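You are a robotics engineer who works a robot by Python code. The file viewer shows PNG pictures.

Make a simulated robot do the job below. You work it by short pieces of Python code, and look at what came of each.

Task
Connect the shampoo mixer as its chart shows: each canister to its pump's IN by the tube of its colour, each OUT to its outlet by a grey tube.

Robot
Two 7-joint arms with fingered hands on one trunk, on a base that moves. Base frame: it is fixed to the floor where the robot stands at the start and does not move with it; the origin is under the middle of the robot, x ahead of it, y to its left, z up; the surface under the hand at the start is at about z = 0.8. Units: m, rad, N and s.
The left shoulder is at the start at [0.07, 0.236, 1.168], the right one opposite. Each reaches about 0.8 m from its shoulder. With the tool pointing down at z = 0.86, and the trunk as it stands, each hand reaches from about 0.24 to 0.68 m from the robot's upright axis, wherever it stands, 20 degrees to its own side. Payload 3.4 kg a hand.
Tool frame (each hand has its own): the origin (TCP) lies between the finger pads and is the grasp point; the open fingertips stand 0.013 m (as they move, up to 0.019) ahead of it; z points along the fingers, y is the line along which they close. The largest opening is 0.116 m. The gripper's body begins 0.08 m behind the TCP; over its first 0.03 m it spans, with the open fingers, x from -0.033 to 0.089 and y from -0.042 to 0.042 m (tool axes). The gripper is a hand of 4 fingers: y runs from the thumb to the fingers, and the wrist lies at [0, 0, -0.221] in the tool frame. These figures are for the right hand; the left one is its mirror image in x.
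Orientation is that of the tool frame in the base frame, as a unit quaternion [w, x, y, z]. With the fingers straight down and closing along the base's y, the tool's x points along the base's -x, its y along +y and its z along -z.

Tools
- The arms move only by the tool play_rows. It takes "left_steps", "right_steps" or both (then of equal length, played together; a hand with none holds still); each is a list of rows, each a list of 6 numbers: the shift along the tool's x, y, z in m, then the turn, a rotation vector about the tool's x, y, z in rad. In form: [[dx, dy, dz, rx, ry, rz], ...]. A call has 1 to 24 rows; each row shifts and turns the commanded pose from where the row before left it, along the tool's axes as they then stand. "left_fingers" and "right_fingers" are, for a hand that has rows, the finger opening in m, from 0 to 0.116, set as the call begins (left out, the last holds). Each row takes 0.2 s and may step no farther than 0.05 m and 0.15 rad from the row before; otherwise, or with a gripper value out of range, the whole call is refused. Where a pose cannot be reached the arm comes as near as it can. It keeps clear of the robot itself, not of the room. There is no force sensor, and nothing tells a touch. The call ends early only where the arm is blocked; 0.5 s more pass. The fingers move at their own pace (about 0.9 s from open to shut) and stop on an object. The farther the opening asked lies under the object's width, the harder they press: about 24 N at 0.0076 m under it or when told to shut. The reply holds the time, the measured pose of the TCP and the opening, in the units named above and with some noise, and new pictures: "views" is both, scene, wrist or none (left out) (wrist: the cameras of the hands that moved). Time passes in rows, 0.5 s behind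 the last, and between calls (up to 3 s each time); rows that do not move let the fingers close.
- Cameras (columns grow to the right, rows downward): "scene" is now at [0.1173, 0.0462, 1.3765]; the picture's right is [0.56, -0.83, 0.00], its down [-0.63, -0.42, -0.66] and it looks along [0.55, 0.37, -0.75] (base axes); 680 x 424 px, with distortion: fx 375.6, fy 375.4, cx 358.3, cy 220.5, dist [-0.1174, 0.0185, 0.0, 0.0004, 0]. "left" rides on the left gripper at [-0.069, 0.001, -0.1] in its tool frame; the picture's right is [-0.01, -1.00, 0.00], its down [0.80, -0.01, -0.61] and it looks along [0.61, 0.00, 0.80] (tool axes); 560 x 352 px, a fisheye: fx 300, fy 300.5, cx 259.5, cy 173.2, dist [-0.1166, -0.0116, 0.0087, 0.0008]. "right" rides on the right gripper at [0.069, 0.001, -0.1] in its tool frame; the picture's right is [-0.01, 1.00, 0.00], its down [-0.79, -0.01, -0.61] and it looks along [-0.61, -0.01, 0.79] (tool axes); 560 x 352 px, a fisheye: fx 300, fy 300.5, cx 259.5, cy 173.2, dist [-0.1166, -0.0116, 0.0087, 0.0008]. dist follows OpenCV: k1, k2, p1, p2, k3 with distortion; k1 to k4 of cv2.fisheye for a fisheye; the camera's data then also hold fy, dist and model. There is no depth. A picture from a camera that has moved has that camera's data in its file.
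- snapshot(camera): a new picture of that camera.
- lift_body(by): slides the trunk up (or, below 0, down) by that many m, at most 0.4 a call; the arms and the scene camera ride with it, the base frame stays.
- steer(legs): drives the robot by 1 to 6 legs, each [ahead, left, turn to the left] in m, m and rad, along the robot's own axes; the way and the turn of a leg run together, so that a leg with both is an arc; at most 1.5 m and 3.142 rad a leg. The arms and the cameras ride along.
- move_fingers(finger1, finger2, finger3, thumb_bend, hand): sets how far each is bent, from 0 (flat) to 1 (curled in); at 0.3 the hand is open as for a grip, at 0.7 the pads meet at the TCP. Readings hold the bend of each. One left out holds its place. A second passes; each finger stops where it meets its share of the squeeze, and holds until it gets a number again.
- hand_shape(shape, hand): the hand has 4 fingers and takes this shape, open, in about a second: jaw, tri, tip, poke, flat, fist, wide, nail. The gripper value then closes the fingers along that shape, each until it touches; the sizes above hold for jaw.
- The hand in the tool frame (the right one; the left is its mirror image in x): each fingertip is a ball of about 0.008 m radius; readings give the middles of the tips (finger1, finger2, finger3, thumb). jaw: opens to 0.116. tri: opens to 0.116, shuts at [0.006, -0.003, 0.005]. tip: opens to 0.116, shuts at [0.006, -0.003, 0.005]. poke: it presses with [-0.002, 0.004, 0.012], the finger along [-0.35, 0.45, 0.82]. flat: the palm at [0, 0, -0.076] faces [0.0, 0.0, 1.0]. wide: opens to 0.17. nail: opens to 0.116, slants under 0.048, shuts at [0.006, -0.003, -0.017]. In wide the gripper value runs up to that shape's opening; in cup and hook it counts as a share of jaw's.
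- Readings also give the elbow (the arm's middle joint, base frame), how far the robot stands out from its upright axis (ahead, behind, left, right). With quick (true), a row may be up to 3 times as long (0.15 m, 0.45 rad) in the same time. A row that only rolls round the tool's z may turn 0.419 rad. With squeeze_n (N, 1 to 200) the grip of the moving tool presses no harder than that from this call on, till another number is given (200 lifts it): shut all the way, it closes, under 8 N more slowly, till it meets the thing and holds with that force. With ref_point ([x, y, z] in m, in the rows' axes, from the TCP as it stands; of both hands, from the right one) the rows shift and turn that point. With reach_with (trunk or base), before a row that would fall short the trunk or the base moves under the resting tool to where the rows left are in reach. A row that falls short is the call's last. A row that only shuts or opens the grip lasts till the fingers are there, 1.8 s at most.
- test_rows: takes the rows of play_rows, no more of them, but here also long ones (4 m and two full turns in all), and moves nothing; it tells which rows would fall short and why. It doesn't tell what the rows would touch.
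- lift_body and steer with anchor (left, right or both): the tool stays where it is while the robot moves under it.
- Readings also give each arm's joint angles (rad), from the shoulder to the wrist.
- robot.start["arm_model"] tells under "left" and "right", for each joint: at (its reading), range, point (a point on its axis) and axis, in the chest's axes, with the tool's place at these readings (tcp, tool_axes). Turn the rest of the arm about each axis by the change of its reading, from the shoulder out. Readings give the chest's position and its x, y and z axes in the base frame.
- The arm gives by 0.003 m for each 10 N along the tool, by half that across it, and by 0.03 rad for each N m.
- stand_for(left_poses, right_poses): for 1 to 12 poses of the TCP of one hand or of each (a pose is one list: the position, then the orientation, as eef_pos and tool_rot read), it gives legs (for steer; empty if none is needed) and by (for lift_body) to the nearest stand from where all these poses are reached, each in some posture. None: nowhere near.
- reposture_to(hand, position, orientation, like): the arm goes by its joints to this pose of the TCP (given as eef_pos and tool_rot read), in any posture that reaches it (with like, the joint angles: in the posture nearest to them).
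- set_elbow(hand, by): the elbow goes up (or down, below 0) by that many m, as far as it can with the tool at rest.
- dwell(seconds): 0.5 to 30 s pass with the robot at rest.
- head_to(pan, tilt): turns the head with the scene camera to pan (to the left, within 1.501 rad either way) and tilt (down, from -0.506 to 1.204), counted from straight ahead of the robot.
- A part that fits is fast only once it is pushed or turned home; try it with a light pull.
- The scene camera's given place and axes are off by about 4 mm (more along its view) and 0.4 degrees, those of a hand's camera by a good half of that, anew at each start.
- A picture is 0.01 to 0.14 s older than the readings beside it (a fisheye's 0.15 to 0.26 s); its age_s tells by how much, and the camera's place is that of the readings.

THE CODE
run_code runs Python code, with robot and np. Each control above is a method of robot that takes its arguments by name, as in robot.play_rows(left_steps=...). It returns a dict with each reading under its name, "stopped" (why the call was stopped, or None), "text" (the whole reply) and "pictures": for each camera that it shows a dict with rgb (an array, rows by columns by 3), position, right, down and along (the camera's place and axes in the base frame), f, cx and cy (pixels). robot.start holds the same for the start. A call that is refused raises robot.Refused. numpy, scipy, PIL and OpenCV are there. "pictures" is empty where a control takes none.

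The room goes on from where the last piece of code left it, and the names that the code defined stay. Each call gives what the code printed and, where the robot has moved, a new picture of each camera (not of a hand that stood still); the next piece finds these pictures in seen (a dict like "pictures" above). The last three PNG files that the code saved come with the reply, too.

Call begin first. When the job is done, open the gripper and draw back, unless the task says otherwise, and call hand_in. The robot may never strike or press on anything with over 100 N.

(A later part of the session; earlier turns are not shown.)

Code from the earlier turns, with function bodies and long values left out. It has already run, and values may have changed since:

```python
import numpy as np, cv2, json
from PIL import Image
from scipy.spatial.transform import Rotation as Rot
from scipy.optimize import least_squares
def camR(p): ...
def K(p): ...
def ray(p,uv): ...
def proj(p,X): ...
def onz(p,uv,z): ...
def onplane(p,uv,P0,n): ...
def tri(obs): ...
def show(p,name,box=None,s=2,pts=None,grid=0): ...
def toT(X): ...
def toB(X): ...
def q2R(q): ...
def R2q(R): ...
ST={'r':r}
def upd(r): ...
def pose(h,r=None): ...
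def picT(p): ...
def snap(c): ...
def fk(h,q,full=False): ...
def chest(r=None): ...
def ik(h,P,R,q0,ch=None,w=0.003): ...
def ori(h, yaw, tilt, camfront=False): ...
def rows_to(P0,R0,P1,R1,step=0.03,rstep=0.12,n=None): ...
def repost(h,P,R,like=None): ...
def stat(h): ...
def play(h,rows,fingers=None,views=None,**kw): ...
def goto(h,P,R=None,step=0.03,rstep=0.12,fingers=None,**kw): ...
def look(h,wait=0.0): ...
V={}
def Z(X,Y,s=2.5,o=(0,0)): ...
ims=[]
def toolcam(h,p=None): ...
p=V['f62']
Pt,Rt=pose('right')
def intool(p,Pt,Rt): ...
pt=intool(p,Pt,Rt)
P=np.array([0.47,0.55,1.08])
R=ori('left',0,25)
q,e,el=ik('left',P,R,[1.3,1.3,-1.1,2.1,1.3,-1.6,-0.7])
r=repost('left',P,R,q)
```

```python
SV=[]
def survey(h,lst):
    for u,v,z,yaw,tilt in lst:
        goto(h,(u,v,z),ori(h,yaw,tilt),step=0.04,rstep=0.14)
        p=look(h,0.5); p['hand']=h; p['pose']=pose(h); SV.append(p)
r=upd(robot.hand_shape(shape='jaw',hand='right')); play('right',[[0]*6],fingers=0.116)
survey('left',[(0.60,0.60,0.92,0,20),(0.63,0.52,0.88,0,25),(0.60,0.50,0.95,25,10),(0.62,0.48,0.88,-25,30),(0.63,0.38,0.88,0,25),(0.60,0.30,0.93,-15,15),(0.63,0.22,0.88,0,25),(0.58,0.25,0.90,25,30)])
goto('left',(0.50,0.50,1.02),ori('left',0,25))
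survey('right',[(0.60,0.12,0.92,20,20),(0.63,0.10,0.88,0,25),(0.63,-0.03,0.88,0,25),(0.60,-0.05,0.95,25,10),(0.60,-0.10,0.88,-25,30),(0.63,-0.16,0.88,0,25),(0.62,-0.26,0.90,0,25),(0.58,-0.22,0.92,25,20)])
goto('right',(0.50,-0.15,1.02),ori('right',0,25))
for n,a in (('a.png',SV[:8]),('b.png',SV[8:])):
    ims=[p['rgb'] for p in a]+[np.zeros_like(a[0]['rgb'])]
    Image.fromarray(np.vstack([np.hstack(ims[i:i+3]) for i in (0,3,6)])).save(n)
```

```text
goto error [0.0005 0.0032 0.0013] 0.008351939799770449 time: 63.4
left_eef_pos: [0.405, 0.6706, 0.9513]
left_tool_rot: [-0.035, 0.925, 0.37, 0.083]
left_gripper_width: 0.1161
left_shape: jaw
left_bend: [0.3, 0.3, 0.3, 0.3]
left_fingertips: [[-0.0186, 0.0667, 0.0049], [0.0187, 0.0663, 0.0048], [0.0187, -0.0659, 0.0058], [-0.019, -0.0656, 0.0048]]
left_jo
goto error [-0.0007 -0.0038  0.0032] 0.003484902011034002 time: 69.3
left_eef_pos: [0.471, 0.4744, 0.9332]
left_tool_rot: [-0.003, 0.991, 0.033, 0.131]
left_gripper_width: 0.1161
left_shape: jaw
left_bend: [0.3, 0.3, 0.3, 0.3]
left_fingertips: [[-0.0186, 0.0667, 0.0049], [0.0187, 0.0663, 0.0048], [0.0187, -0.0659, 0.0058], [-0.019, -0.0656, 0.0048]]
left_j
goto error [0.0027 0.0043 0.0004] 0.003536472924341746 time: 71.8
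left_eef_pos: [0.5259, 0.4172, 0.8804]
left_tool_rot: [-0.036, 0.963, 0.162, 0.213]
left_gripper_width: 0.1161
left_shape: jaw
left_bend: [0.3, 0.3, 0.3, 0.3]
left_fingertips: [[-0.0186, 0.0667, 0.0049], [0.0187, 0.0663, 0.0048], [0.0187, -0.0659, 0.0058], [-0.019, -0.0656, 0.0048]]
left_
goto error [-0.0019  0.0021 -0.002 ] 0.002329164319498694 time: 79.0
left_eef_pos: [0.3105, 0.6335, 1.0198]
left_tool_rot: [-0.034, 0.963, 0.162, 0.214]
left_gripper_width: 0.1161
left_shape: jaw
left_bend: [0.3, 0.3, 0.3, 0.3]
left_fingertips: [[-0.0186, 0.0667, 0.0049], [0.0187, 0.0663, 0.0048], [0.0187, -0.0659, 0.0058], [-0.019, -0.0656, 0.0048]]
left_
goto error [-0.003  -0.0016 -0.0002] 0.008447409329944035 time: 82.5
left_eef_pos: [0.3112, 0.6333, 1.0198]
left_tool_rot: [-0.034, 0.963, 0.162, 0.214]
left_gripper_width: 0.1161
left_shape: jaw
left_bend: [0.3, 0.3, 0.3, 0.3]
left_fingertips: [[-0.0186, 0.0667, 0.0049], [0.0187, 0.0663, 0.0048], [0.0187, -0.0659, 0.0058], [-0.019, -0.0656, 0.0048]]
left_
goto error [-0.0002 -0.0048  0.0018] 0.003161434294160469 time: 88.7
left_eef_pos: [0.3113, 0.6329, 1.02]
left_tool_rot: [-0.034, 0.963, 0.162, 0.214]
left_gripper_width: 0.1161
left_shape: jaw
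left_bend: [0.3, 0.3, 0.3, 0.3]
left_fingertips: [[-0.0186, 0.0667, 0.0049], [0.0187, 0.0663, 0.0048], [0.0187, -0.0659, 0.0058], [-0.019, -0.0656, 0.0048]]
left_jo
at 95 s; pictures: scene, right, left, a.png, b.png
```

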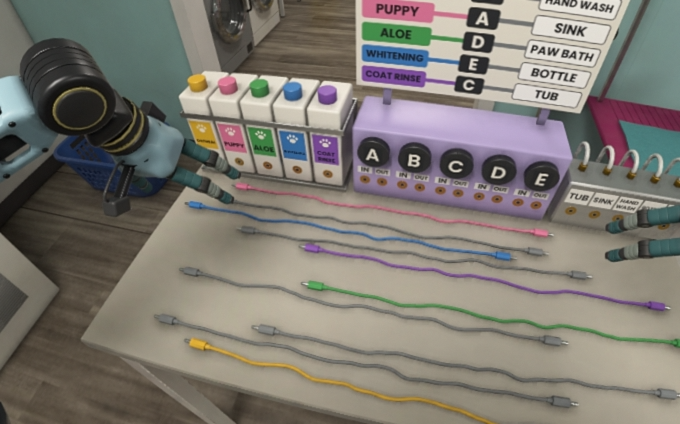

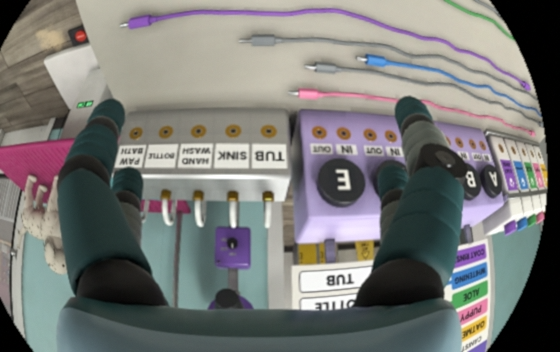

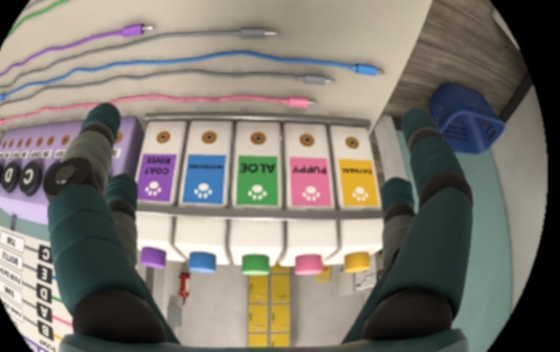

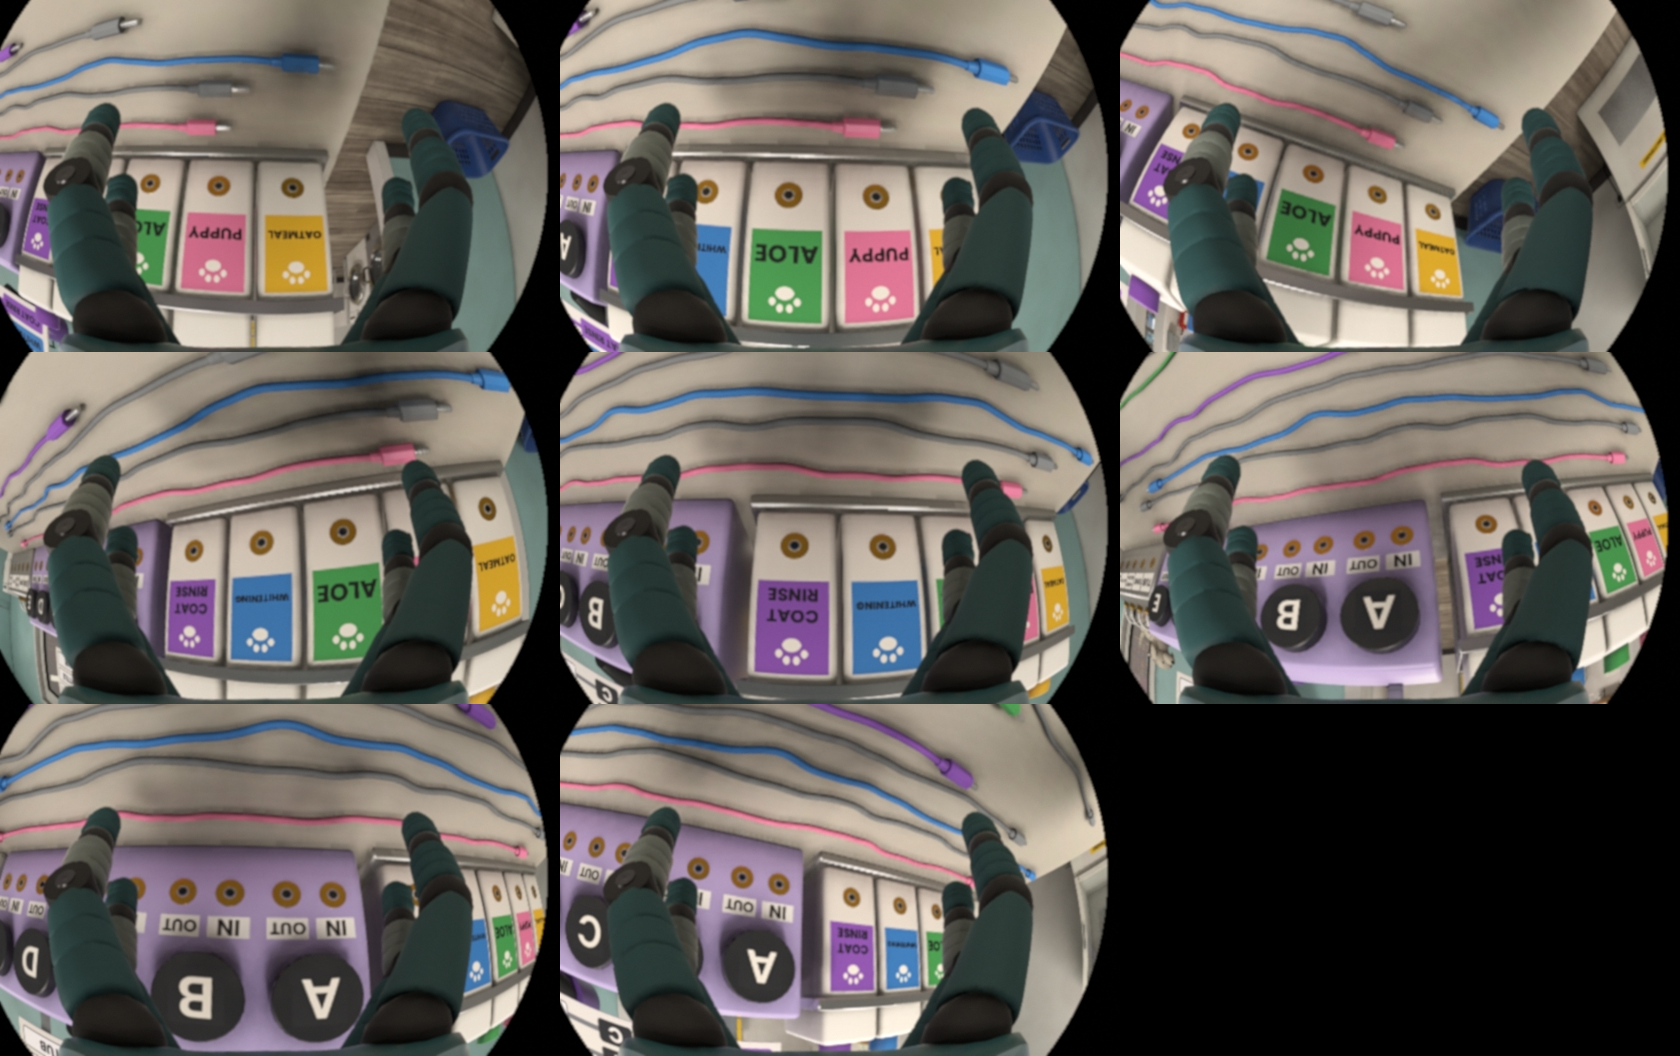

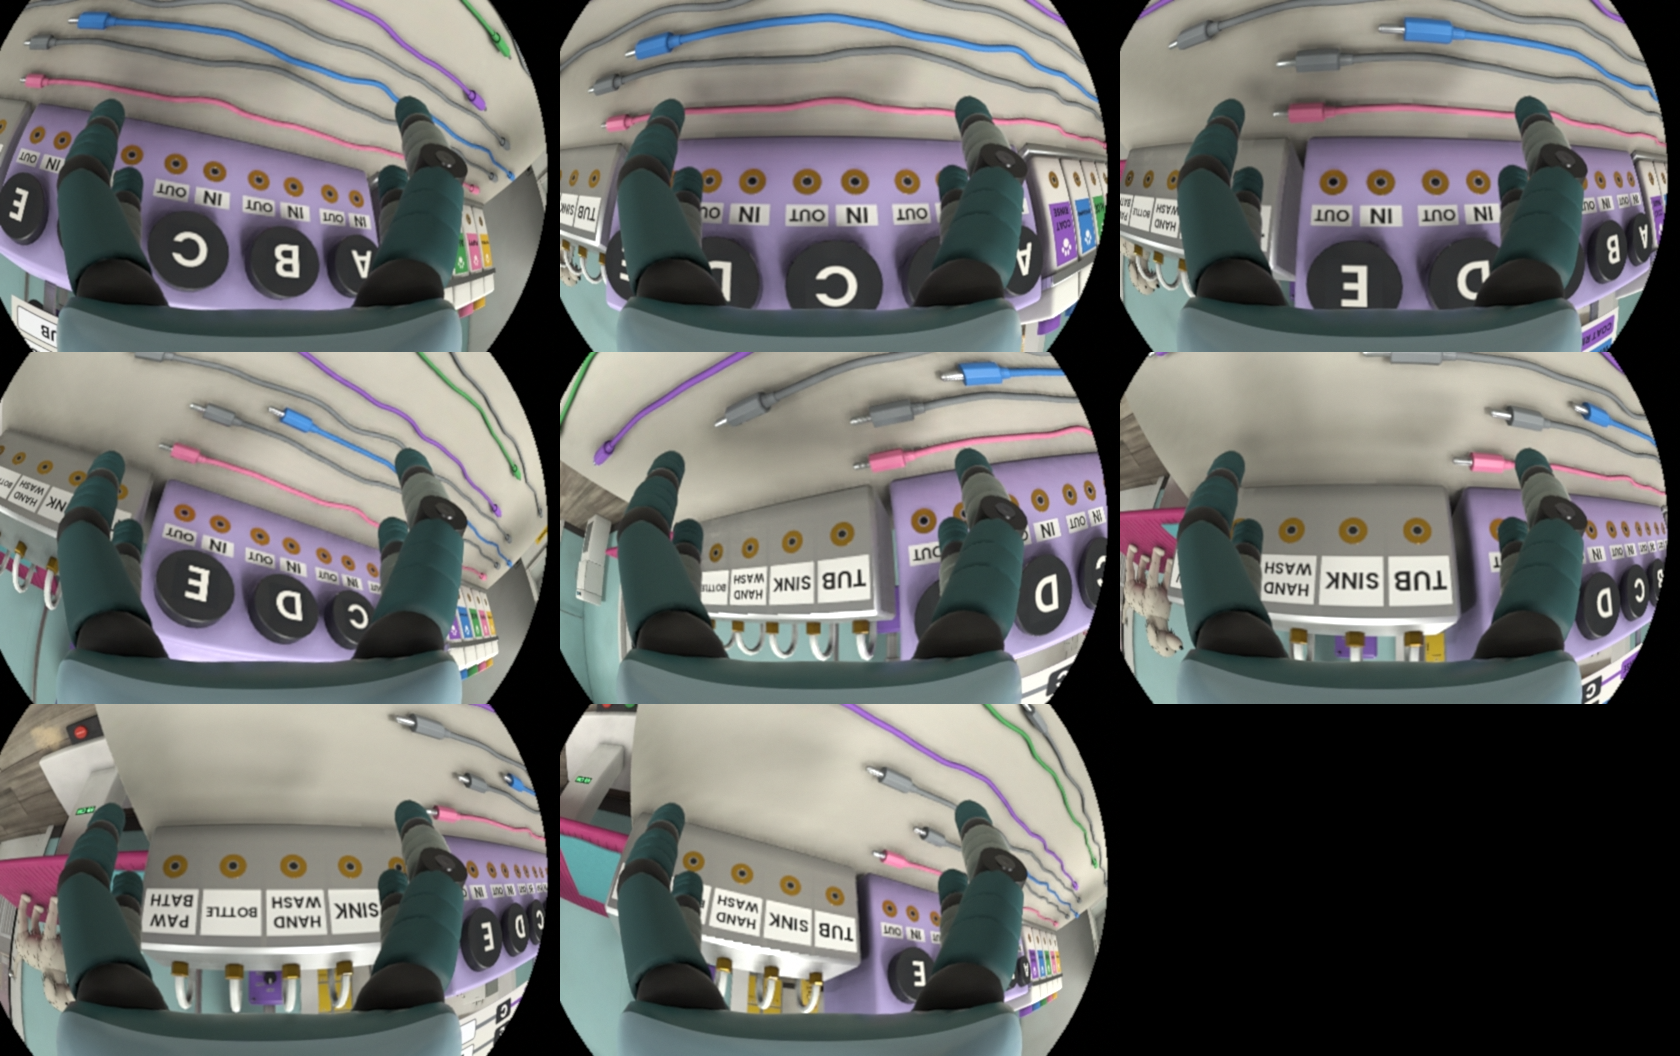

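```python
from scipy import ndimage as ndi
def rings(p):
    im=cv2.GaussianBlur(p['rgb'],(0,0),0.7); hsv=cv2.cvtColor(im,cv2.COLOR_RGB2HSV).astype(float)
    f=im.astype(float); sc=(f[...,0]-f[...,2])/(f[...,0]+f[...,2]+1)
    m=(hsv[...,0]>8)&(hsv[...,0]<26)&(sc>0.33)&(hsv[...,2]>50)
    lab,n=ndi.label(m); out=[]
    for i,sl in enumerate(ndi.find_objects(lab)):
        a=lab==i+1
        if not 60<a.sum()<3000: continue
        fl=ndi.binary_fill_holes(a)
        if fl.sum()-a.sum()<4: continue
        c,_=cv2.findContours(fl.astype(np.uint8),cv2.RETR_EXTERNAL,cv2.CHAIN_APPROX_NONE)
        if len(c[0])<8: continue
        (x,y),(w,h_),ang=cv2.fitEllipse(c[0]); ratio=fl.sum()/(np.pi*(w+1)*(h_+1)/4)
        ys,xs=np.nonzero(fl); hy,hx=np.nonzero(fl&~a)
        if abs(ratio-1)>0.08 or np.hypot(hx.mean()-xs.mean(),hy.mean()-ys.mean())>0.06*max(w,h_)+.3: continue
        out.append((xs.mean(),ys.mean(),w+1,h_+1))
    return np.array(out).reshape(-1,4)
names=['Oat','Puppy','Aloe','White','Coat','Ain','Aout','Bin','Bout','Cin','Cout','Din','Dout','Ein','Eout','Tub','Sink','Hand','Bottle','Paw']
for p in SV:
    p['rings']=rings(p); X=onplane(p,p['rings'][:,:2],(0.726,0,0),np.array([1.,0,0])); print(p['hand'],np.round(X[np.argsort(-X[:,1])][:,1:],3).tolist())
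```

```text
left [[0.631, 0.856], [0.566, 0.854], [0.501, 0.853]]
left [[0.562, 0.854], [0.497, 0.853], [0.431, 0.852]]
left [[0.62, 0.863], [0.558, 0.861], [0.494, 0.859], [0.429, 0.858], [0.363, 0.856]]
left [[0.63, 0.853], [0.502, 0.851], [0.436, 0.85], [0.368, 0.849]]
left [[0.427, 0.853], [0.361, 0.852]]
left [[0.49, 0.858], [0.361, 0.856], [0.284, 0.854], [0.248, 0.853], [0.207, 0.852], [0.17, 0.851]]
left [[0.281, 0.851], [0.246, 0.85], [0.204, 0.85], [0.168, 0.849]]
left [[0.42, 0.851], [0.355, 0.85], [0.278, 0.849], [0.243, 0.849], [0.201, 0.848], [0.087, 0.847]]
right [[0.276, 0.846], [0.241, 0.846], [0.2, 0.846], [0.165, 0.845], [0.124, 0.845], [0.089, 0.844], [0.047, 0.844], [-0.032, 0.843], [-0.068, 0.843]]
right [[0.167, 0.845], [0.126, 0.845], [0.09, 0.844], [0.049, 0.844], [-0.139, 0.843]]
right [[0.048, 0.842], [0.012, 0.842], [-0.029, 0.841], [-0.066, 0.841]]
right [[0.121, 0.846], [0.086, 0.846], [0.045, 0.845], [0.01, 0.844], [-0.032, 0.843], [-0.068, 0.843], [-0.237, 0.839], [-0.287, 0.838]]
right [[0.089, 0.844], [0.048, 0.843], [-0.065, 0.842], [-0.136, 0.842], [-0.185, 0.841], [-0.234, 0.841], [-0.285, 0.84]]
right [[-0.135, 0.841], [-0.184, 0.841], [-0.233, 0.84]]
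right [[-0.182, 0.84], [-0.231, 0.84], [-0.28, 0.839], [-0.33, 0.838]]
right [[-0.068, 0.842], [-0.137, 0.842], [-0.185, 0.841], [-0.233, 0.84], [-0.282, 0.84]]
at 95 s; pictures: none, as the robot has not moved
```

```python
v0=np.array([0.630,0.564,0.498,0.432,0.364,0.28,0.245,0.202,0.167,0.125,0.089,0.047,0.011,-0.031,-0.067,-0.137,-0.185,-0.233,-0.283,-0.331])
obs=[]
for i,p in enumerate(SV):
    X=onplane(p,p['rings'][:,:2],(0.73,0,0),np.array([1.,0,0]))
    for x,rg in zip(X,p['rings']):
        j=np.argmin(abs(v0-x[1])); obs.append((i,j,rg[:2]))
def corr(p,c):
    q=dict(p); R=camR(p); q['position']=p['position']+R@c[:3]; R2=R@Rot.from_rotvec(c[3:6]).as_matrix()
    q['right'],q['down'],q['along']=R2.T; return q
def socks(x):
    # three straight rows with even spacing
    S=[]
    for g,offs in ((0,-np.arange(5)*x[15]),(1,-np.array([k*x[16]+m*x[17] for k in range(5) for m in (0,1)])),(2,-np.arange(5)*x[18])):
        o=x[5*g:5*g+3]; d=np.array([x[5*g+3],1,x[5*g+4]]); d/=np.linalg.norm(d)
        S+= [o+d*t for t in offs]
    return np.array(S)
def res(x):
    S=socks(x); c={'left':x[19:25],'right':x[25:31]}; out=[]
    for i,p in enumerate(SV):
        q=corr(corr(p,c[p['hand']]),x[31+6*i:37+6*i]); js=[(j,uv) for ii,j,uv in obs if ii==i]
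        out.append(((proj(q,S[[j for j,_ in js]])-np.array([uv for _,uv in js]))/0.3).ravel())
    out.append(x[19:31]/np.tile([.002]*3+[.005]*3,2)); out.append(x[31:]/np.tile([.0004]*3+[.002]*3,len(SV)))
    return np.concatenate(out)
x0=np.r_[0.74,0.63,0.845,0,0,0.73,0.28,0.845,0,0,0.726,-0.137,0.842,0,0,0.066,0.078,0.036,0.049,np.zeros(12+6*len(SV))]
s=least_squares(res,x0,x_scale=0.001); x=s.x
print(x[:19]); print('L',x[19:25],'R',x[25:31]); print('rms px',np.sqrt(np.mean((s.fun[:2*len(obs)]*.3)**2)))
print(np.round(x[31:].reshape(-1,6)*1000,1))
SOCK=dict(zip(names,socks(x))); CAL={'left':x[19:25].copy(),'right':x[25:31].copy()}
for k,v in SOCK.items(): print(k,v)
```

```text
[ 0.7435  0.6339  0.8451  0.0253 -0.0024  0.7353  0.2825  0.8455  0.0209  0.0017  0.7262 -0.1357  0.8451  0.0219  0.0015  0.068   0.0781  0.036   0.048 ]
L [ 0.0009 -0.0006  0.0061 -0.0006 -0.0005 -0.0054] R [ 0.0003  0.0028  0.0015 -0.0029  0.0003  0.0019]
rms px 0.07314951428605446
[[ 0.1  0.2  0.  -1.3  0.5 -0.6]
 [ 0.3 -0.1  0.   0.4  1.6 -0.1]
 [ 0.  -0.1 -0.1  1.  -0.   0.4]
 [-0.3  0.2  0.1 -1.6 -1.9 -0.2]
 [ 0.3 -0.2  0.1  1.2  1.7 -0.5]
 [-0.1 -0.2  0.1  1.6 -0.3 -0. ]
 [-0.2  0.  -0.  -0.  -1.2 -0. ]
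 [-0.1  0.2  0.  -1.4 -0.5  0.2]
 [ 0.1  0.1  0.1 -0.8  0.5  0.2]
 [-0.1 -0.2  0.1  1.1 -0.3  0.8]
 [-0.3  0.4 -0.1 -2.4 -1.4  0.4]
 [ 0.1 -0.  -0.1  0.6  0.8 -1.1]
 [ 0.1 -0.1 -0.2  0.6  0.3 -0.4]
 [-0.1 -0.   0.   0.3 -0.5 -0.1]
 [-0.1  0.   0.3 -0.3 -0.8  0.6]
 [ 0.2 -0.1 -0.   0.5  1.3 -0.1]]
Oat [0.7435 0.6339 0.8451]
Puppy [0.7418 0.566  0.8452]
Aloe [0.7401 0.498  0.8454]
White [0.7383 0.4301 0.8456]
Coat [0.7366 0.3621 0.8457]
Ain [0.7353 0.2825 0.8455]
Aout [0.7345 0.2465 0.8454]
Bin [0.7336 0.2044 0.8454]
Bout [0.7329 0.1684 0.8453]
Cin [0.732  0.1263 0.8452]
Cout [0.7313 0.0903 0.8452]
Din [0.7304 0.0482 0.8451]
Dout [0.7296 0.0122 0.845 ]
Ein [ 0.7287 -0.0298  0.845 ]
Eout [ 0.728  -0.0659  0.8449]
Tub [ 0.7262 -0.1357  0.8451]
Sink [ 0.7251 -0.1836  0.8451]
Hand [ 0.7241 -0.2316  0.845 ]
Bottle [ 0.723  -0.2796  0.8449]
Paw [ 0.722  -0.3276  0.8448]
at 95 s; pictures: none, as the robot has not moved
```

```python
# camera-in-tool (averaged, corrected)
CT={}
for h in ('left','right'):
    ps=[intool(corr(p,CAL[h]),*p['pose']) for p in SV if p['hand']==h]
    pos=np.array([q['position'] for q in ps]); Rm=Rot.from_matrix([camR(q) for q in ps])
    CT[h]=(pos.mean(0),Rm.mean().as_matrix()); print(h,pos.mean(0),pos.std(0),(Rm*Rm.mean().inv()).as_rotvec().std(0)); print(CT[h][1].T)
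dT=Rot.from_euler('z',0.022).as_matrix()
SV2=[]
for i,p in enumerate(SV):
    q=corr(corr(p,CAL[p['hand']]),x[31+6*i:37+6*i])
    for k in ('position','right','down','along'): q[k]=dT@q[k]
    SV2.append(q)
TH=0.308; RT=Rot.from_euler('z',TH).as_matrix()
SOCK={k:dT@v for k,v in SOCK.items()}
print({k:np.round(v,4).tolist() for k,v in SOCK.items()})
def snap(c):
    r=robot.snapshot(camera=c); p=picT(r['pictures'][c]); p['hand']=c
    return corr(p,CAL[c]) if c in CAL else p
def frame(d):
    d=np.array(d,float); d=d/np.linalg.norm(d); a=np.cross([0,0,1.],d)
    if np.linalg.norm(a)<1e-6: a=np.array([0,1.,0])
    a/=np.linalg.norm(a); return d,a,np.cross(d,a)
DIM=dict(L=0.026,r=0.0068,pin=0.015,n=24,ph=0.)
def plugparts(F,d,D=None):
    # F: centre of the body's front face, d: pointing direction
    D=D or DIM; d,a,b=frame(d)
    def cyl(s0,s1,r,n=16,ph=0):
        t=np.arange(n)*2*np.pi/n+ph; c=np.outer(np.cos(t),a)+np.outer(np.sin(t),b)
        return np.vstack([F+d*s0+r*c,F+d*s1+r*c])
    return [cyl(0,-D['L'],D['r'],D['n'],D['ph']),cyl(-D['L'],-D['L']-0.008,0.0036),cyl(-D['L']-.008,-D['L']-.014,0.0023),cyl(0,D['pin'],0.002)]
def softmask(p,parts,box,sig=0.8):
    x0,y0,x1,y1=box; X,Y=np.meshgrid(np.arange(x0,x1),np.arange(y0,y1)); sd=np.full(X.shape,1e3)
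    from scipy.spatial import ConvexHull
    for pt in parts:
        eq=ConvexHull(proj(p,pt)).equations
        sd=np.minimum(sd,(X[...,None]*eq[:,0]+Y[...,None]*eq[:,1]+eq[:,2]).max(-1))
    return 1/(1+np.exp(np.clip(sd/sig*1.7,-30,30))),sd
def boxof(p,parts,m=8):
    uv=proj(p,np.vstack(parts)); H,W=p['rgb'].shape[:2]
    return (max(0,int(uv[:,0].min()-m)),max(0,int(uv[:,1].min()-m)),min(W,int(uv[:,0].max()+m)),min(H,int(uv[:,1].max()+m)))
def chroma(im):
    f=im.astype(float)+4; s=f.sum(-1,keepdims=True); return f/s
def drawplug(p,parts,box,s=5):
    a=show(p,None,box,s)
    for pt in parts:
        uv=(proj(p,pt)-box[:2]+.5)*s; hl=cv2.convexHull(uv.astype(np.float32)); cv2.polylines(a,[np.round(hl).astype(np.int32)],True,(255,255,0),1)
    return a
def tile(ims,name,W=1400):
    rows=[];cur=[];w=0
    for a in ims:
        if w+a.shape[1]>W and cur: rows.append(cur);cur=[];w=0
        cur.append(a);w+=a.shape[1]
    rows.append(cur); Wm=max(sum(a.shape[1] for a in r_) for r_ in rows); out=[]
    for r_ in rows:
        H=max(a.shape[0] for a in r_); b=np.zeros((H,Wm,3),np.uint8); x_=0
        for a in r_: b[:a.shape[0],x_:x_+a.shape[1]]=a; x_+=a.shape[1]
        out.append(b)
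    Image.fromarray(np.vstack(out)).save(name)
views=[SV2[i] for i in (8,9,10,11,12,13)]
F0=dT@np.array([0.616,-0.017,0.8065])
boxes=[boxof(p,plugparts(F0,(0,-1,0)),10) for p in views]
for n in (6,8,24):
    def f(y):
        D=dict(L=y[4],r=y[5],pin=0.015,n=n,ph=0 if n!=8 else np.pi/8); out=[]
        for p,b in zip(views,boxes):
            m,sd=softmask(p,plugparts(y[:3],(np.cos(y[3]),np.sin(y[3]),0),D)[:3],b); im=p['rgb'][b[1]:b[3],b[0]:b[2]].astype(float)
            sc=np.clip(((im[...,2]-im[...,0])+15)/110,0,1); out.append((sc-m).ravel())
        return np.concatenate(out)
    s_=least_squares(f,np.r_[F0,-np.pi/2,0.026,0.007],x_scale=[.001]*3+[.05,.001,.001],diff_step=None,loss='soft_l1',f_scale=0.3); print(n,s_.x,s_.cost)
    if n==6: y=s_.x
D=dict(L=y[4],r=y[5],pin=0.015,n=6,ph=0)
tile([drawplug(p,plugparts(y[:3],(np.cos(y[3]),np.sin(y[3]),0),D),b,6) for p,b in zip(views,boxes)],'a.png')
```

```text
left [-0.0665 -0.0006 -0.0943] [0.0007 0.0009 0.0005] [0.0014 0.0015 0.0017]
[[-0.0135 -0.9999  0.0036]
 [ 0.7942 -0.0129 -0.6076]
 [ 0.6075 -0.0053  0.7943]]
right [ 0.0666  0.0017 -0.1007] [0.0008 0.0009 0.0005] [0.0013 0.0019 0.0014]
[[-0.0099  0.9999 -0.0015]
 [-0.7935 -0.0088 -0.6086]
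 [-0.6085 -0.0049  0.7935]]
{'Oat': [0.7294, 0.6501, 0.8451], 'Puppy': [0.7292, 0.5822, 0.8452], 'Aloe': [0.7289, 0.5142, 0.8454], 'White': [0.7287, 0.4462, 0.8456], 'Coat': [0.7285, 0.3783, 0.8457], 'Ain': [0.7289, 0.2986, 0.8455], 'Aout': [0.7289, 0.2626, 0.8454], 'Bin': [0.729, 0.2205, 0.8454], 'Bout': [0.729, 0.1845, 0.8453], 'Cin': [0.729, 0.1424, 0.8452], 'Cout': [0.7291, 0.1064, 0.8452], 'Din': [0.7291, 0.0643, 0.8451], 'Dout': [0.7292, 0.0283, 0.845], 'Ein': [0.7292, -0.0138, 0.845], 'Eout': [0.7293, -0.0498, 0.8449], 'Tub': [0.729, -0.1197, 0.8451], 'Sink': [0.729, -0.1676, 0.8451], 'Hand': [0.729, -0.2156, 0.845], 'Bottle': [0.729, -0.2636, 0.8449], 'Paw': [0.729, -0.3116, 0.8448]}
6 [ 0.6163 -0.002   0.8081 -1.5794  0.0268  0.0077] 138.32652602601027
8 [ 0.6163 -0.0021  0.8083 -1.5737  0.0268  0.0072] 130.97342032310902
24 [ 0.6164 -0.002   0.8082 -1.5751  0.0267  0.007 ] 132.65623745379654
at 95 s; pictures: a.png
```

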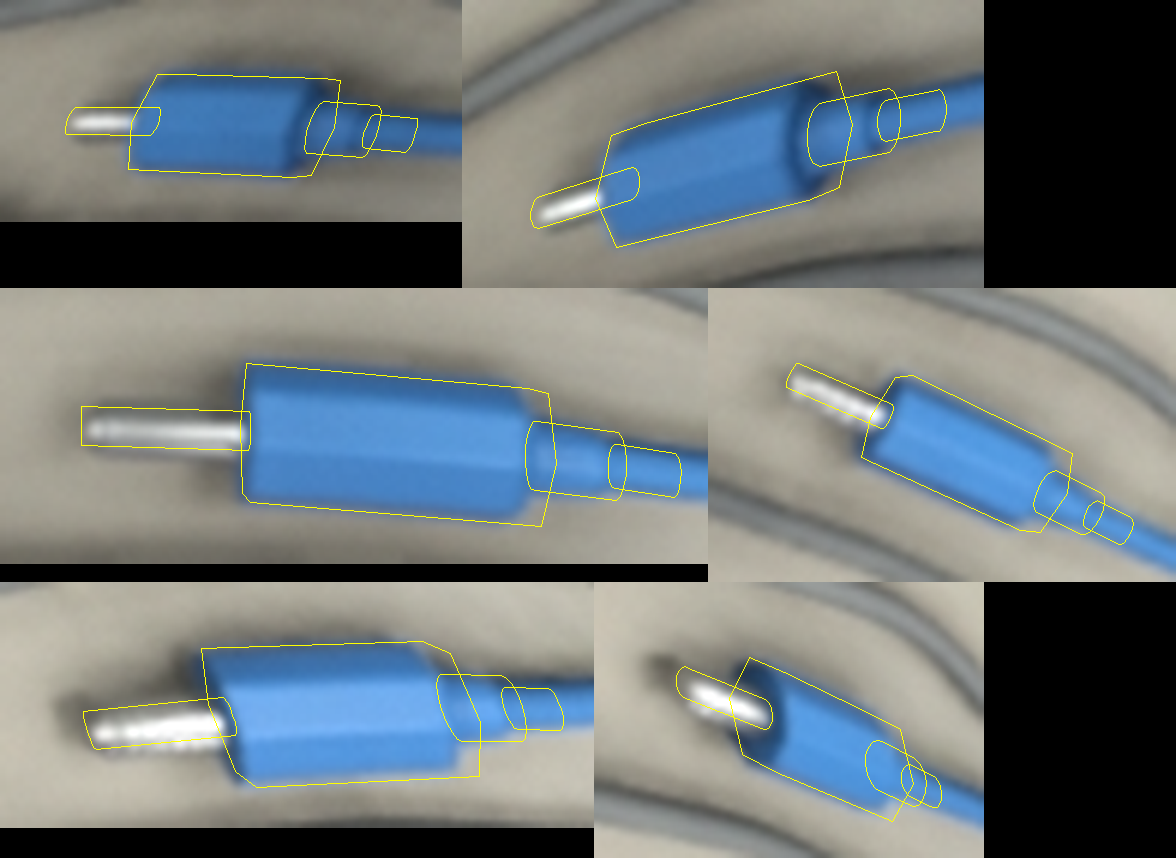

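```python
print([np.round(p['pose'][0],4).tolist() for p in SV])
DIM=dict(L=0.025,r=0.007,pin=0.015,n=8,ph=np.pi/8)
def topview(p,u0,u1,v0,v1,z=0.807,res=0.001,grid=0.05,name=None):
    us=np.arange(u1,u0,-res); vs=np.arange(v1,v0,-res); VV,UU=np.meshgrid(vs,us)
    X=np.c_[UU.ravel(),VV.ravel(),np.full(UU.size,z)]; uv=proj(p,X).astype(np.float32)
    bad=((X-p['position'])@p['along'])<0.02; uv[bad]=-10
    a=cv2.remap(p['rgb'],uv[:,0].reshape(UU.shape),uv[:,1].reshape(UU.shape),cv2.INTER_CUBIC)
    if grid:
        for u in np.arange(np.ceil(u0/grid)*grid,u1,grid):
            Y=int(round((u1-u)/res)); cv2.line(a,(0,Y),(6,Y),(255,0,0),1); cv2.putText(a,'%.2f'%u,(8,Y+4),0,0.38,(255,0,0),1)
            for v in np.arange(np.ceil(v0/grid)*grid,v1,grid):
                cv2.circle(a,(int(round((v1-v)/res)),Y),1,(255,0,0),-1)
        for v in np.arange(np.ceil(v0/grid)*grid,v1,grid):
            X_=int(round((v1-v)/res)); cv2.putText(a,'%.2f'%v,(X_-14,12),0,0.38,(255,0,0),1)
    if name: Image.fromarray(a).save(name)
    return a
r=upd(robot.head_to(pan=0.0,tilt=0.95))
sc=snap('scene'); topview(sc,0.27,0.78,-0.38,0.72,res=0.0008,name='a.png'); stat('left'); stat('right'); print(chest())
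```

```text
[[0.5993, 0.6006, 0.9182], [0.6285, 0.5188, 0.8796], [0.6013, 0.501, 0.9513], [0.6189, 0.4808, 0.878], [0.6292, 0.3812, 0.88], [0.5992, 0.2963, 0.9333], [0.6329, 0.2244, 0.8805], [0.5802, 0.2503, 0.8983], [0.6001, 0.1214, 0.9181], [0.6321, 0.0996, 0.8813], [0.6269, -0.0319, 0.8798], [0.599, -0.0477, 0.9503], [0.6023, -0.0988, 0.8807], [0.6297, -0.1647, 0.8817], [0.6207, -0.2591, 0.8999], [0.5803, -0.22, 0.9194]]
left P [0.488  0.5089 1.0216] z [ 0.4229  0.0069 -0.9061] x [0.9058 0.0238 0.4229] w 0.1161 q [1.012, 1.475, -0.803, 2.194, 1.374, -1.431, -0.871] t 95.8
right P [ 0.5013 -0.1379  1.0183] z [ 0.4235  0.0099 -0.9058] x [-0.9056 -0.0191 -0.4237] w 0.1155 q [1.286, 1.435, -1.086, 2.225, 1.356, -1.44, -0.789] t 95.8
(array([0.0375, 0.1638, 1.166 ]), array([[ 0.9998, -0.0217,  0.0018],
       [ 0.0217,  0.9998,  0.0001],
       [-0.0018, -0.0001,  1.    ]]))
at 96 s; pictures: scene, a.png
```

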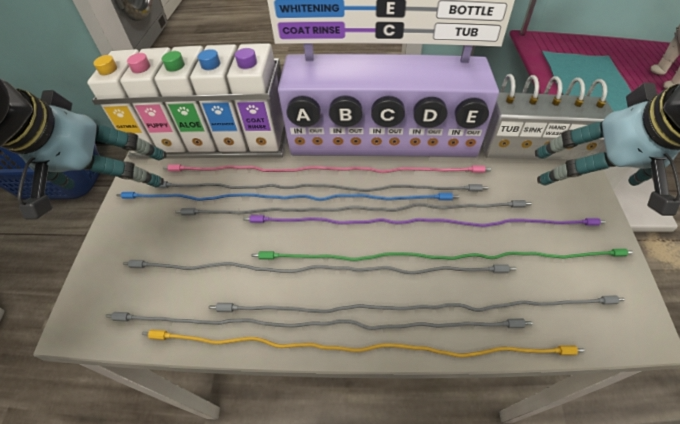

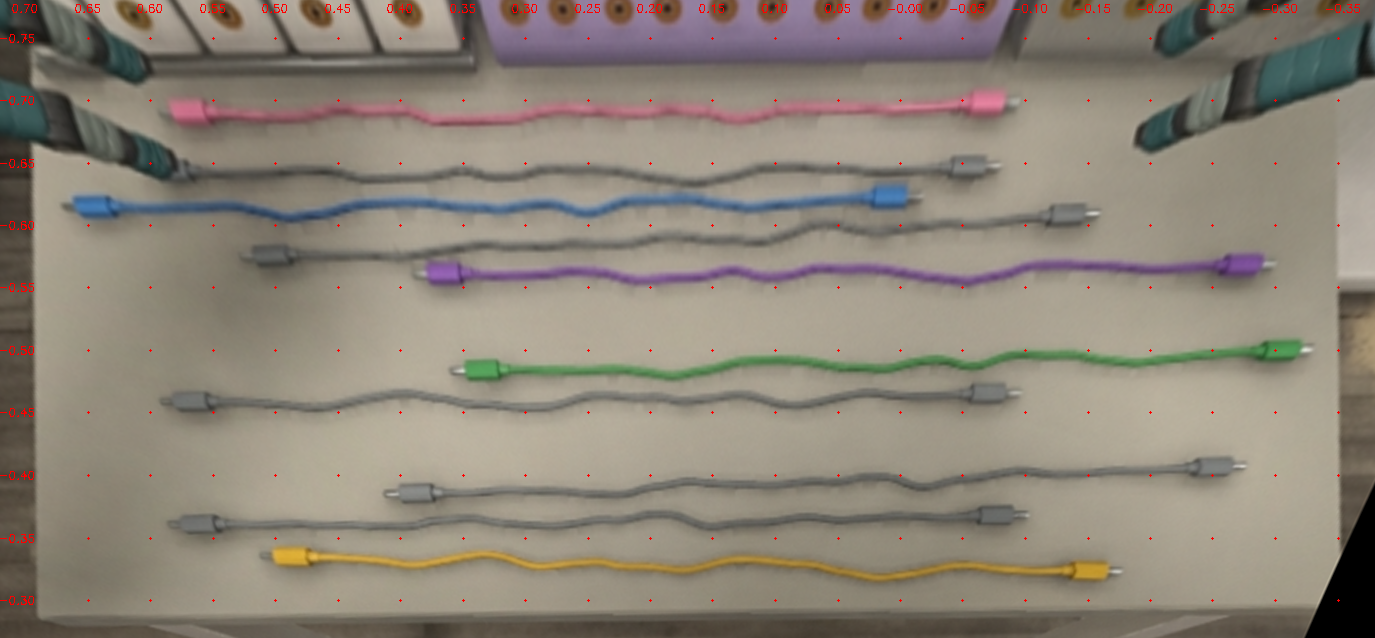

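```python
TILT=22; ZP=0.8075
def dvec(yaw,pitch=0): 
    y,pp=np.radians(yaw),np.radians(pitch); return np.array([np.cos(y)*np.cos(pp),np.sin(y)*np.cos(pp),np.sin(pp)])
def feat(im,grey):
    f=im.astype(float)+6; s=f.sum(-1,keepdims=True); c=f/s
    return np.concatenate([c,np.log(s)*(0.06 if grey else 0.02)],-1)
def fingermask(im):
    f=cv2.GaussianBlur(im,(0,0),0.8).astype(float)+4; s=f.sum(-1)
    r_,g_,b_=f[...,0]/s,f[...,1]/s,f[...,2]/s
    return (g_-r_>0.055)&(abs(g_-b_)<0.05)
def fitplug(ps,F0,yaw0,grey=False,z=None,search=0.008,name=None,s=5,free_z=False):
    if isinstance(ps,dict): ps=[ps]
    y=np.array([F0[0],F0[1],yaw0/1000.,z or ZP]); z0=y[3]
    pp=lambda y: plugparts([y[0],y[1],y[3] if free_z else z0],dvec(y[2]*1000))
    for it in range(4):
        data=[]
        for p in ps:
            b=boxof(p,pp(y),14 if it==0 else 7); im=p['rgb'][b[1]:b[3],b[0]:b[2]]; m,sd=softmask(p,pp(y)[:1],b); ft=feat(im,grey)
            ok=~ndi.binary_dilation(fingermask(im),iterations=2)
            fg=np.median(ft[(sd<-2)&ok],0); bg=np.median(ft[(sd>4)&ok],0); w=(fg-bg)/((fg-bg)@(fg-bg))
            if it>0: ok&=softmask(p,pp(y)[3:],b)[1]>1.5
            data.append((p,b,np.clip((ft-bg)@w,0,1),ok))
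        sig=2.5 if it==0 else 1.0
        def f(y): return np.concatenate([((sc-softmask(p,pp(y)[:3],b,sig)[0])*ok).ravel() for p,b,sc,ok in data])
        y=least_squares(f,y,x_scale=[.001,.001,.003,.001],max_nfev=25).x
    F=np.array([y[0],y[1],y[3] if free_z else z0]); ims=[drawplug(p,pp(y),boxof(p,pp(y),22),s) for p in ps]
    if name: tile(ims,name)
    return F,y[2]*1000,ims
def sgn(h): return 1 if h=='right' else -1
def GP(h): return np.array([-0.019*sgn(h),0,0.005])     # front pair's middle in the tool frame
def gpos(h):
    P,R=pose(h); return P+R@GP(h)
def rest(t=0.5): return upd(robot.dwell(seconds=t))
def gto(h,G,R=None,step=0.03,rstep=0.12,fine=0,tol=0.0005,ref=None,**kw):
    # move the pinch point (or ref, in tool frame) to G
    P0,R0=pose(h); R=R0 if R is None else R; ref=GP(h) if ref is None else ref; P=np.array(G,float)-R@ref
    r=play(h,rows_to(P0,R0,P,R,step,rstep),**kw)
    for i in range(fine):
        if r.get('stopped'): break
        P0,R0=pose(h); e=np.array(G)-(P0+R0@ref); ea=Rot.from_matrix(R0.T@R).as_rotvec()
        if np.linalg.norm(e)<tol and np.linalg.norm(ea)<0.01: break
        r=play(h,rows_to(P0,R0,P,R,step,rstep)+[[0]*6],**kw)
    P1,R1=pose(h); e=P1+R1@ref-G; ea=np.linalg.norm(Rot.from_matrix(R1.T@R).as_rotvec())
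    if np.linalg.norm(e)>(0.0015 if fine else 0.007) or ea>0.04: print('gto err',h,e,round(ea,3))
    return r
def front(h,b,wait=0): 
    r=upd(robot.move_fingers(finger2=b,finger3=b,hand=h))
    if wait: r=rest(wait)
    return r
def tips(h): return np.array(ST['r'][h+'_fingertips'])
def prep(h,b=0.6,w=0.026):
    upd(robot.hand_shape(shape='nail',hand=h)); play(h,[[0]*6],fingers=w); rest(0.8); front(h,b,1.0); print(h,tips(h).tolist())
prep('right')
F,yw,ims=fitplug([SV2[10],SV2[12],SV2[13]],(0.686,-0.082),-90,name='a.png',free_z=True); print(F,yw)
pinkR=(F,yw)
gto('right',(0.675,-0.065,0.86),ori('right',-42,TILT),fine=2); stat('right')
p=look('right',0.5); F,yw,im2=fitplug(p,F[:2],yw); print(F,yw); tile(ims+im2,'a.png')
```

```text
right [[0.0186, 0.0214, -0.018], [-0.019, 0.0143, -0.0001], [-0.0189, -0.0164, 0.0], [0.0187, -0.0211, -0.0172]]
[ 0.6894 -0.0795  0.8086] -88.19595871005166
gto err right [ 0.0011 -0.0015  0.0018] 0.007
right P [ 0.6616 -0.0534  0.8594] z [ 0.2729 -0.25   -0.929 ] x [-0.6883  0.6239 -0.3701] w 0.0265 q [1.23, 0.517, -1.346, 1.237, 0.897, -1.484, -0.091] t 106.6
[ 0.6899 -0.0795  0.8075] -89.63487565084763
at 107 s; pictures: scene, right, a.png
```

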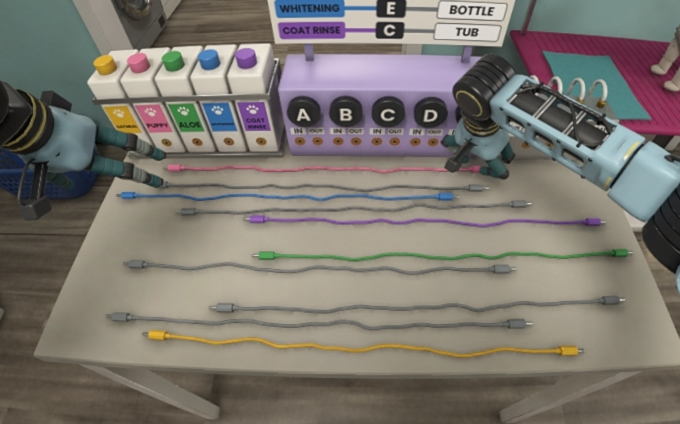

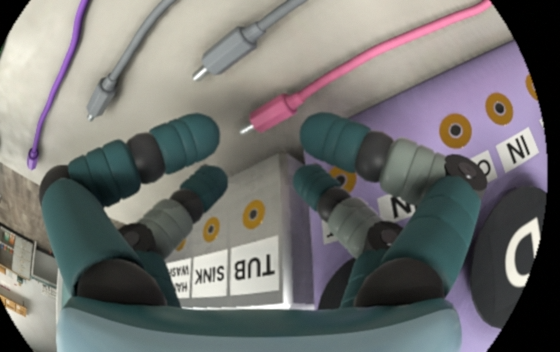

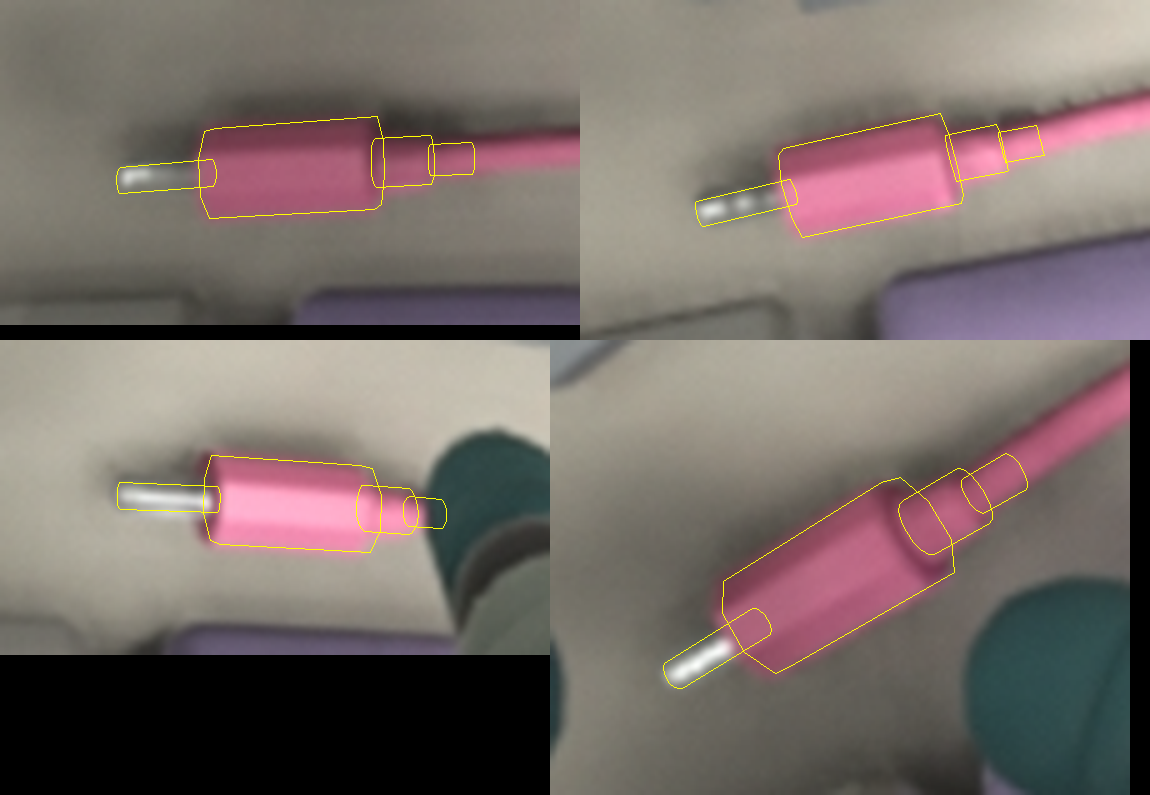

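```python
h='right'
def ser(n=4):
    out=[]
    for i in range(n): rest(0.5); out.append(gpos(h))
    return np.array(out)
print(np.round(ser(5)*1000,1), tips(h).tolist())
def wmove(h,d,n=1,**kw):
    P,R=pose(h); return play(h,[[float(v) for v in np.r_[R.T@np.array(d)/n,0,0,0]]]*n,**kw)
for d in ((-0.002,0,0),(-0.002,0,0),(0.002,0,0),(0,0.002,0),(0,-0.002,0),(0,0,0.002),(0,0,-0.002),(-0.03,0,0.02)):
    a=gpos(h); wmove(h,d); b=gpos(h); c=ser(2); print(d,np.round((b-a)*1000,1),np.round((c-a)*1000,1).tolist())
```

```text
[[676.2 -66.3 862.1]
 [676.2 -66.3 862.1]
 [676.2 -66.3 862.1]
 [676.2 -66.3 862.1]
 [676.2 -66.3 862.1]] [[0.0186, 0.0214, -0.018], [-0.0191, 0.0233, 0.0047], [-0.0188, -0.0235, 0.0042], [0.0187, -0.0211, -0.0172]]
(-0.002, 0, 0) [-2.8  0.9 -1.5] [[-2.9, 0.7, -1.6], [-2.9, 0.8, -1.6]]
(-0.002, 0, 0) [-2.4 -1.2  0.5] [[-2.4, -1.3, 0.4], [-2.4, -1.2, 0.5]]
(0.002, 0, 0) [-1.   0.9 -0.2] [[-0.8, 1.0, -0.2], [-0.8, 1.0, -0.2]]
(0, 0.002, 0) [ 3.   1.2 -0.1] [[3.0, 1.5, 0.6], [3.0, 1.5, 0.6]]
(0, -0.002, 0) [ 1.8 -3.1  0.7] [[0.3, -2.9, -1.3], [0.4, -2.8, -1.2]]
(0, 0, 0.002) [ 1.  -0.7  1.2] [[1.1, -0.6, 1.4], [0.3, 1.5, 1.8]]
(0, 0, -0.002) [-0.4 -2.1 -2.8] [[-0.2, -2.0, -3.0], [-0.2, -1.9, -3.0]]
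(-0.03, 0, 0.02) [-27.5   0.1  20.7] [[-27.9, 0.2, 20.8], [-28.0, 0.2, 20.7]]
at 123 s; pictures: scene, right
```

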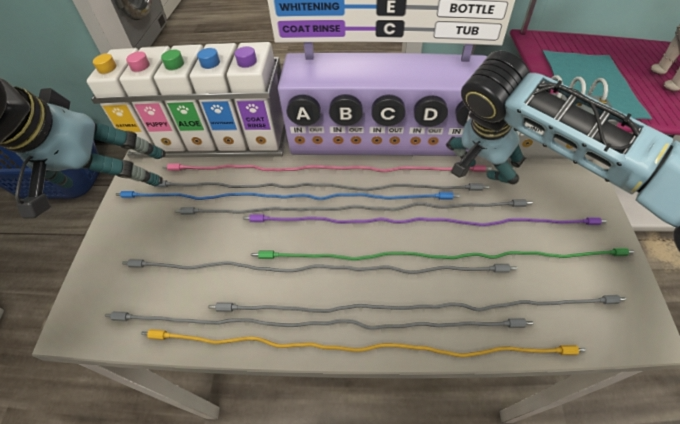

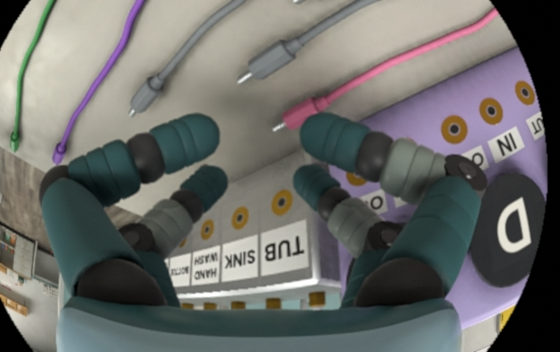

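```python
SARR=np.array([SOCK[k] for k in names])
def locate(p,verbose=False,sp=0.001,sr=0.002):
    rg=rings(p); pr=proj(p,SARR); ok=((SARR-p['position'])@p['along'])>0.03; js=[];uv=[]
    for q in rg:
        d=np.linalg.norm(pr-q[:2],axis=1)+1e3*~ok; j=np.argmin(d)
        if d[j]<7: js.append(j); uv.append(q[:2])
    if not js: 
        q=dict(p); q['nr']=0; return q
    uv=np.array(uv)
    f=lambda c: np.r_[((proj(corr(p,c),SARR[js])-uv)/0.15).ravel(),c[:3]/sp,c[3:]/sr]
    s=least_squares(f,np.zeros(6),x_scale=.001,loss='soft_l1',f_scale=2); q=corr(p,s.x); q['nr']=len(js)
    if verbose: print('rings',[names[j] for j in js],'corr',np.round(s.x*1000,1),'res',np.round(np.abs(s.fun[:-6]).max()*.15,2))
    return q
def toolof(p):
    c,C=CT[p['hand']]; R=camR(p)@C.T; return p['position']-R@c,R
def gof(p):
    P,R=toolof(p); return P+R@GP(p['hand'])
gto('right',(0.65,0.03,0.87),ori('right',0,TILT)); rest()
p=snap(h); g0=gof(locate(p)); cum=np.zeros(3)
for d in ((0,0,0),(-0.002,0,0),(-0.002,0,0),(0.002,0,0),(0,0.002,0),(0,-0.002,0),(0,0,0.002),(0,0,-0.002),(0,0.001,0),(0,0,-0.001),(0.02,0,-0.01)):
    wmove(h,d); rest(); cum+=d; p=snap(h); q=locate(p)
    print(cum*1000,'vision',np.round((gof(q)-g0-cum)*1000,1),'pic',np.round((gof(p)-g0-cum)*1000,1),'eef',np.round((gpos(h)-g0-cum)*1000,1),q['nr'])
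```

```text
[0. 0. 0.] vision [ 0.1 -0.2 -0. ] pic [0.3 0.5 0.4] eef [-0.1 -0.4  0. ] 2
[-2.  0.  0.] vision [ 0.2 -0.6 -0.7] pic [ 0.2 -0.8 -1.3] eef [ 0.3  0.2 -0.9] 2
[-4.  0.  0.] vision [-0.  -0.8 -1.2] pic [ 0.2 -0.5 -0.5] eef [-0.1 -1.4 -1.9] 2
[-2.  0.  0.] vision [ 0.8 -0.2 -0.4] pic [ 0.6  0.3 -0.9] eef [ 2.  -0.8  0.5] 1
[-2.  2.  0.] vision [-0.1 -1.1 -1.3] pic [-0.2 -2.7 -2.2] eef [ 0.2 -1.2 -2. ] 2
[-2.  0.  0.] vision [-0.9 -0.4 -0.3] pic [-1.2 -0.1 -1. ] eef [-0.2  0.2 -0.2] 1
[-2.  0.  2.] vision [-0.  -0.9 -0.9] pic [-0.  -0.7 -0.9] eef [ 0.4  0.3 -1.3] 1
[-2.  0.  0.] vision [ 0.3 -1.1 -0.9] pic [ 1.4 -1.5 -0.6] eef [-0.  -1.4 -1.6] 2
[-2.  1.  0.] vision [-0.4 -0.4 -0.9] pic [-0.5 -0.6 -1. ] eef [ 0.4 -1.3 -1.4] 1
[-2.  1. -1.] vision [ 0.9 -0.  -1. ] pic [ 0.7 -0.6 -1.2] eef [ 0.3 -0.3 -1. ] 1
[ 18.   1. -11.] vision [-1.1 -0.1 -1.2] pic [-1.3 -0.8 -1.6] eef [-2.  -0.5 -1. ] 1
at 138 s; pictures: scene, right
```

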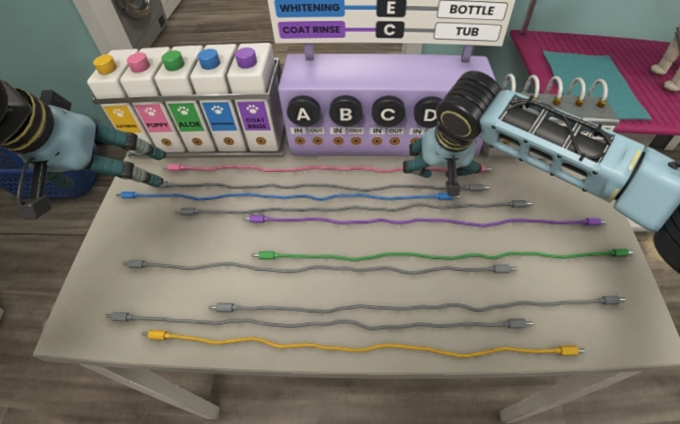

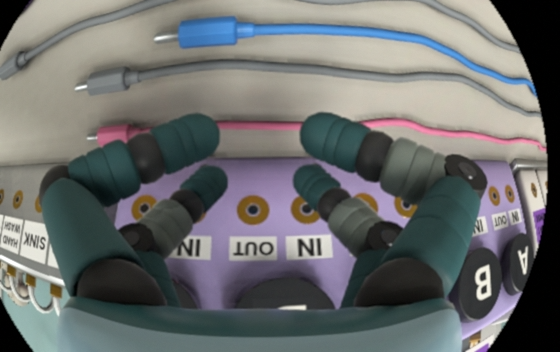

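```python
def gest(h):
    p=snap(h); return (gof(p)+gpos(h))/2,p
gto(h,(0.60,0.0,0.90),ori(h,0,TILT)); gto(h,(0.64,-0.25,0.87),ori(h,-20,TILT)); gto(h,(0.65,-0.25,0.816),ori(h,-20,TILT)); rest()
g,p=gest(h); print(g); cz=g[2]
for i in range(12):
    wmove(h,(0,0,-0.001)); cz-=0.001; g,p=gest(h); t=tips(h)
    print(round(cz,4),np.round(g,4),t[1],t[2],ST['r']['stopped'])
    if g[2]-cz>0.003 or t[1:3,2].mean()<0.002: break
wmove(h,(0,0,0.04),2); rest(); print(tips(h))
```

```text
[ 0.6481 -0.2494  0.813 ]
0.812 [ 0.648  -0.2494  0.813 ] [-0.0191  0.0233  0.0047] [-0.0188 -0.0235  0.0042] None
0.811 [ 0.648  -0.2496  0.813 ] [-0.0191  0.0233  0.0047] [-0.0188 -0.0235  0.0042] None
0.81 [ 0.6486 -0.2502  0.8121] [-0.0191  0.0233  0.0047] [-0.0188 -0.0235  0.0042] None
0.809 [ 0.6483 -0.2496  0.81  ] [-0.0191  0.0233  0.0047] [-0.0188 -0.0235  0.0042] None
0.808 [ 0.648  -0.2515  0.8104] [-0.0182  0.0228  0.0038] [-0.0188 -0.0212  0.0047] None
0.807 [ 0.6491 -0.2504  0.8097] [-0.019   0.0218  0.0045] [-0.0188 -0.0228  0.0053] None
0.806 [ 0.6481 -0.2506  0.81  ] [-0.0191  0.0234  0.0058] [-0.0188 -0.0191  0.0055] None
[[ 0.0186  0.0214 -0.018 ]
 [-0.0191  0.0234  0.0058]
 [-0.0186 -0.0221  0.005 ]
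 [ 0.0187 -0.0211 -0.0172]]
at 150 s; pictures: scene, right
```

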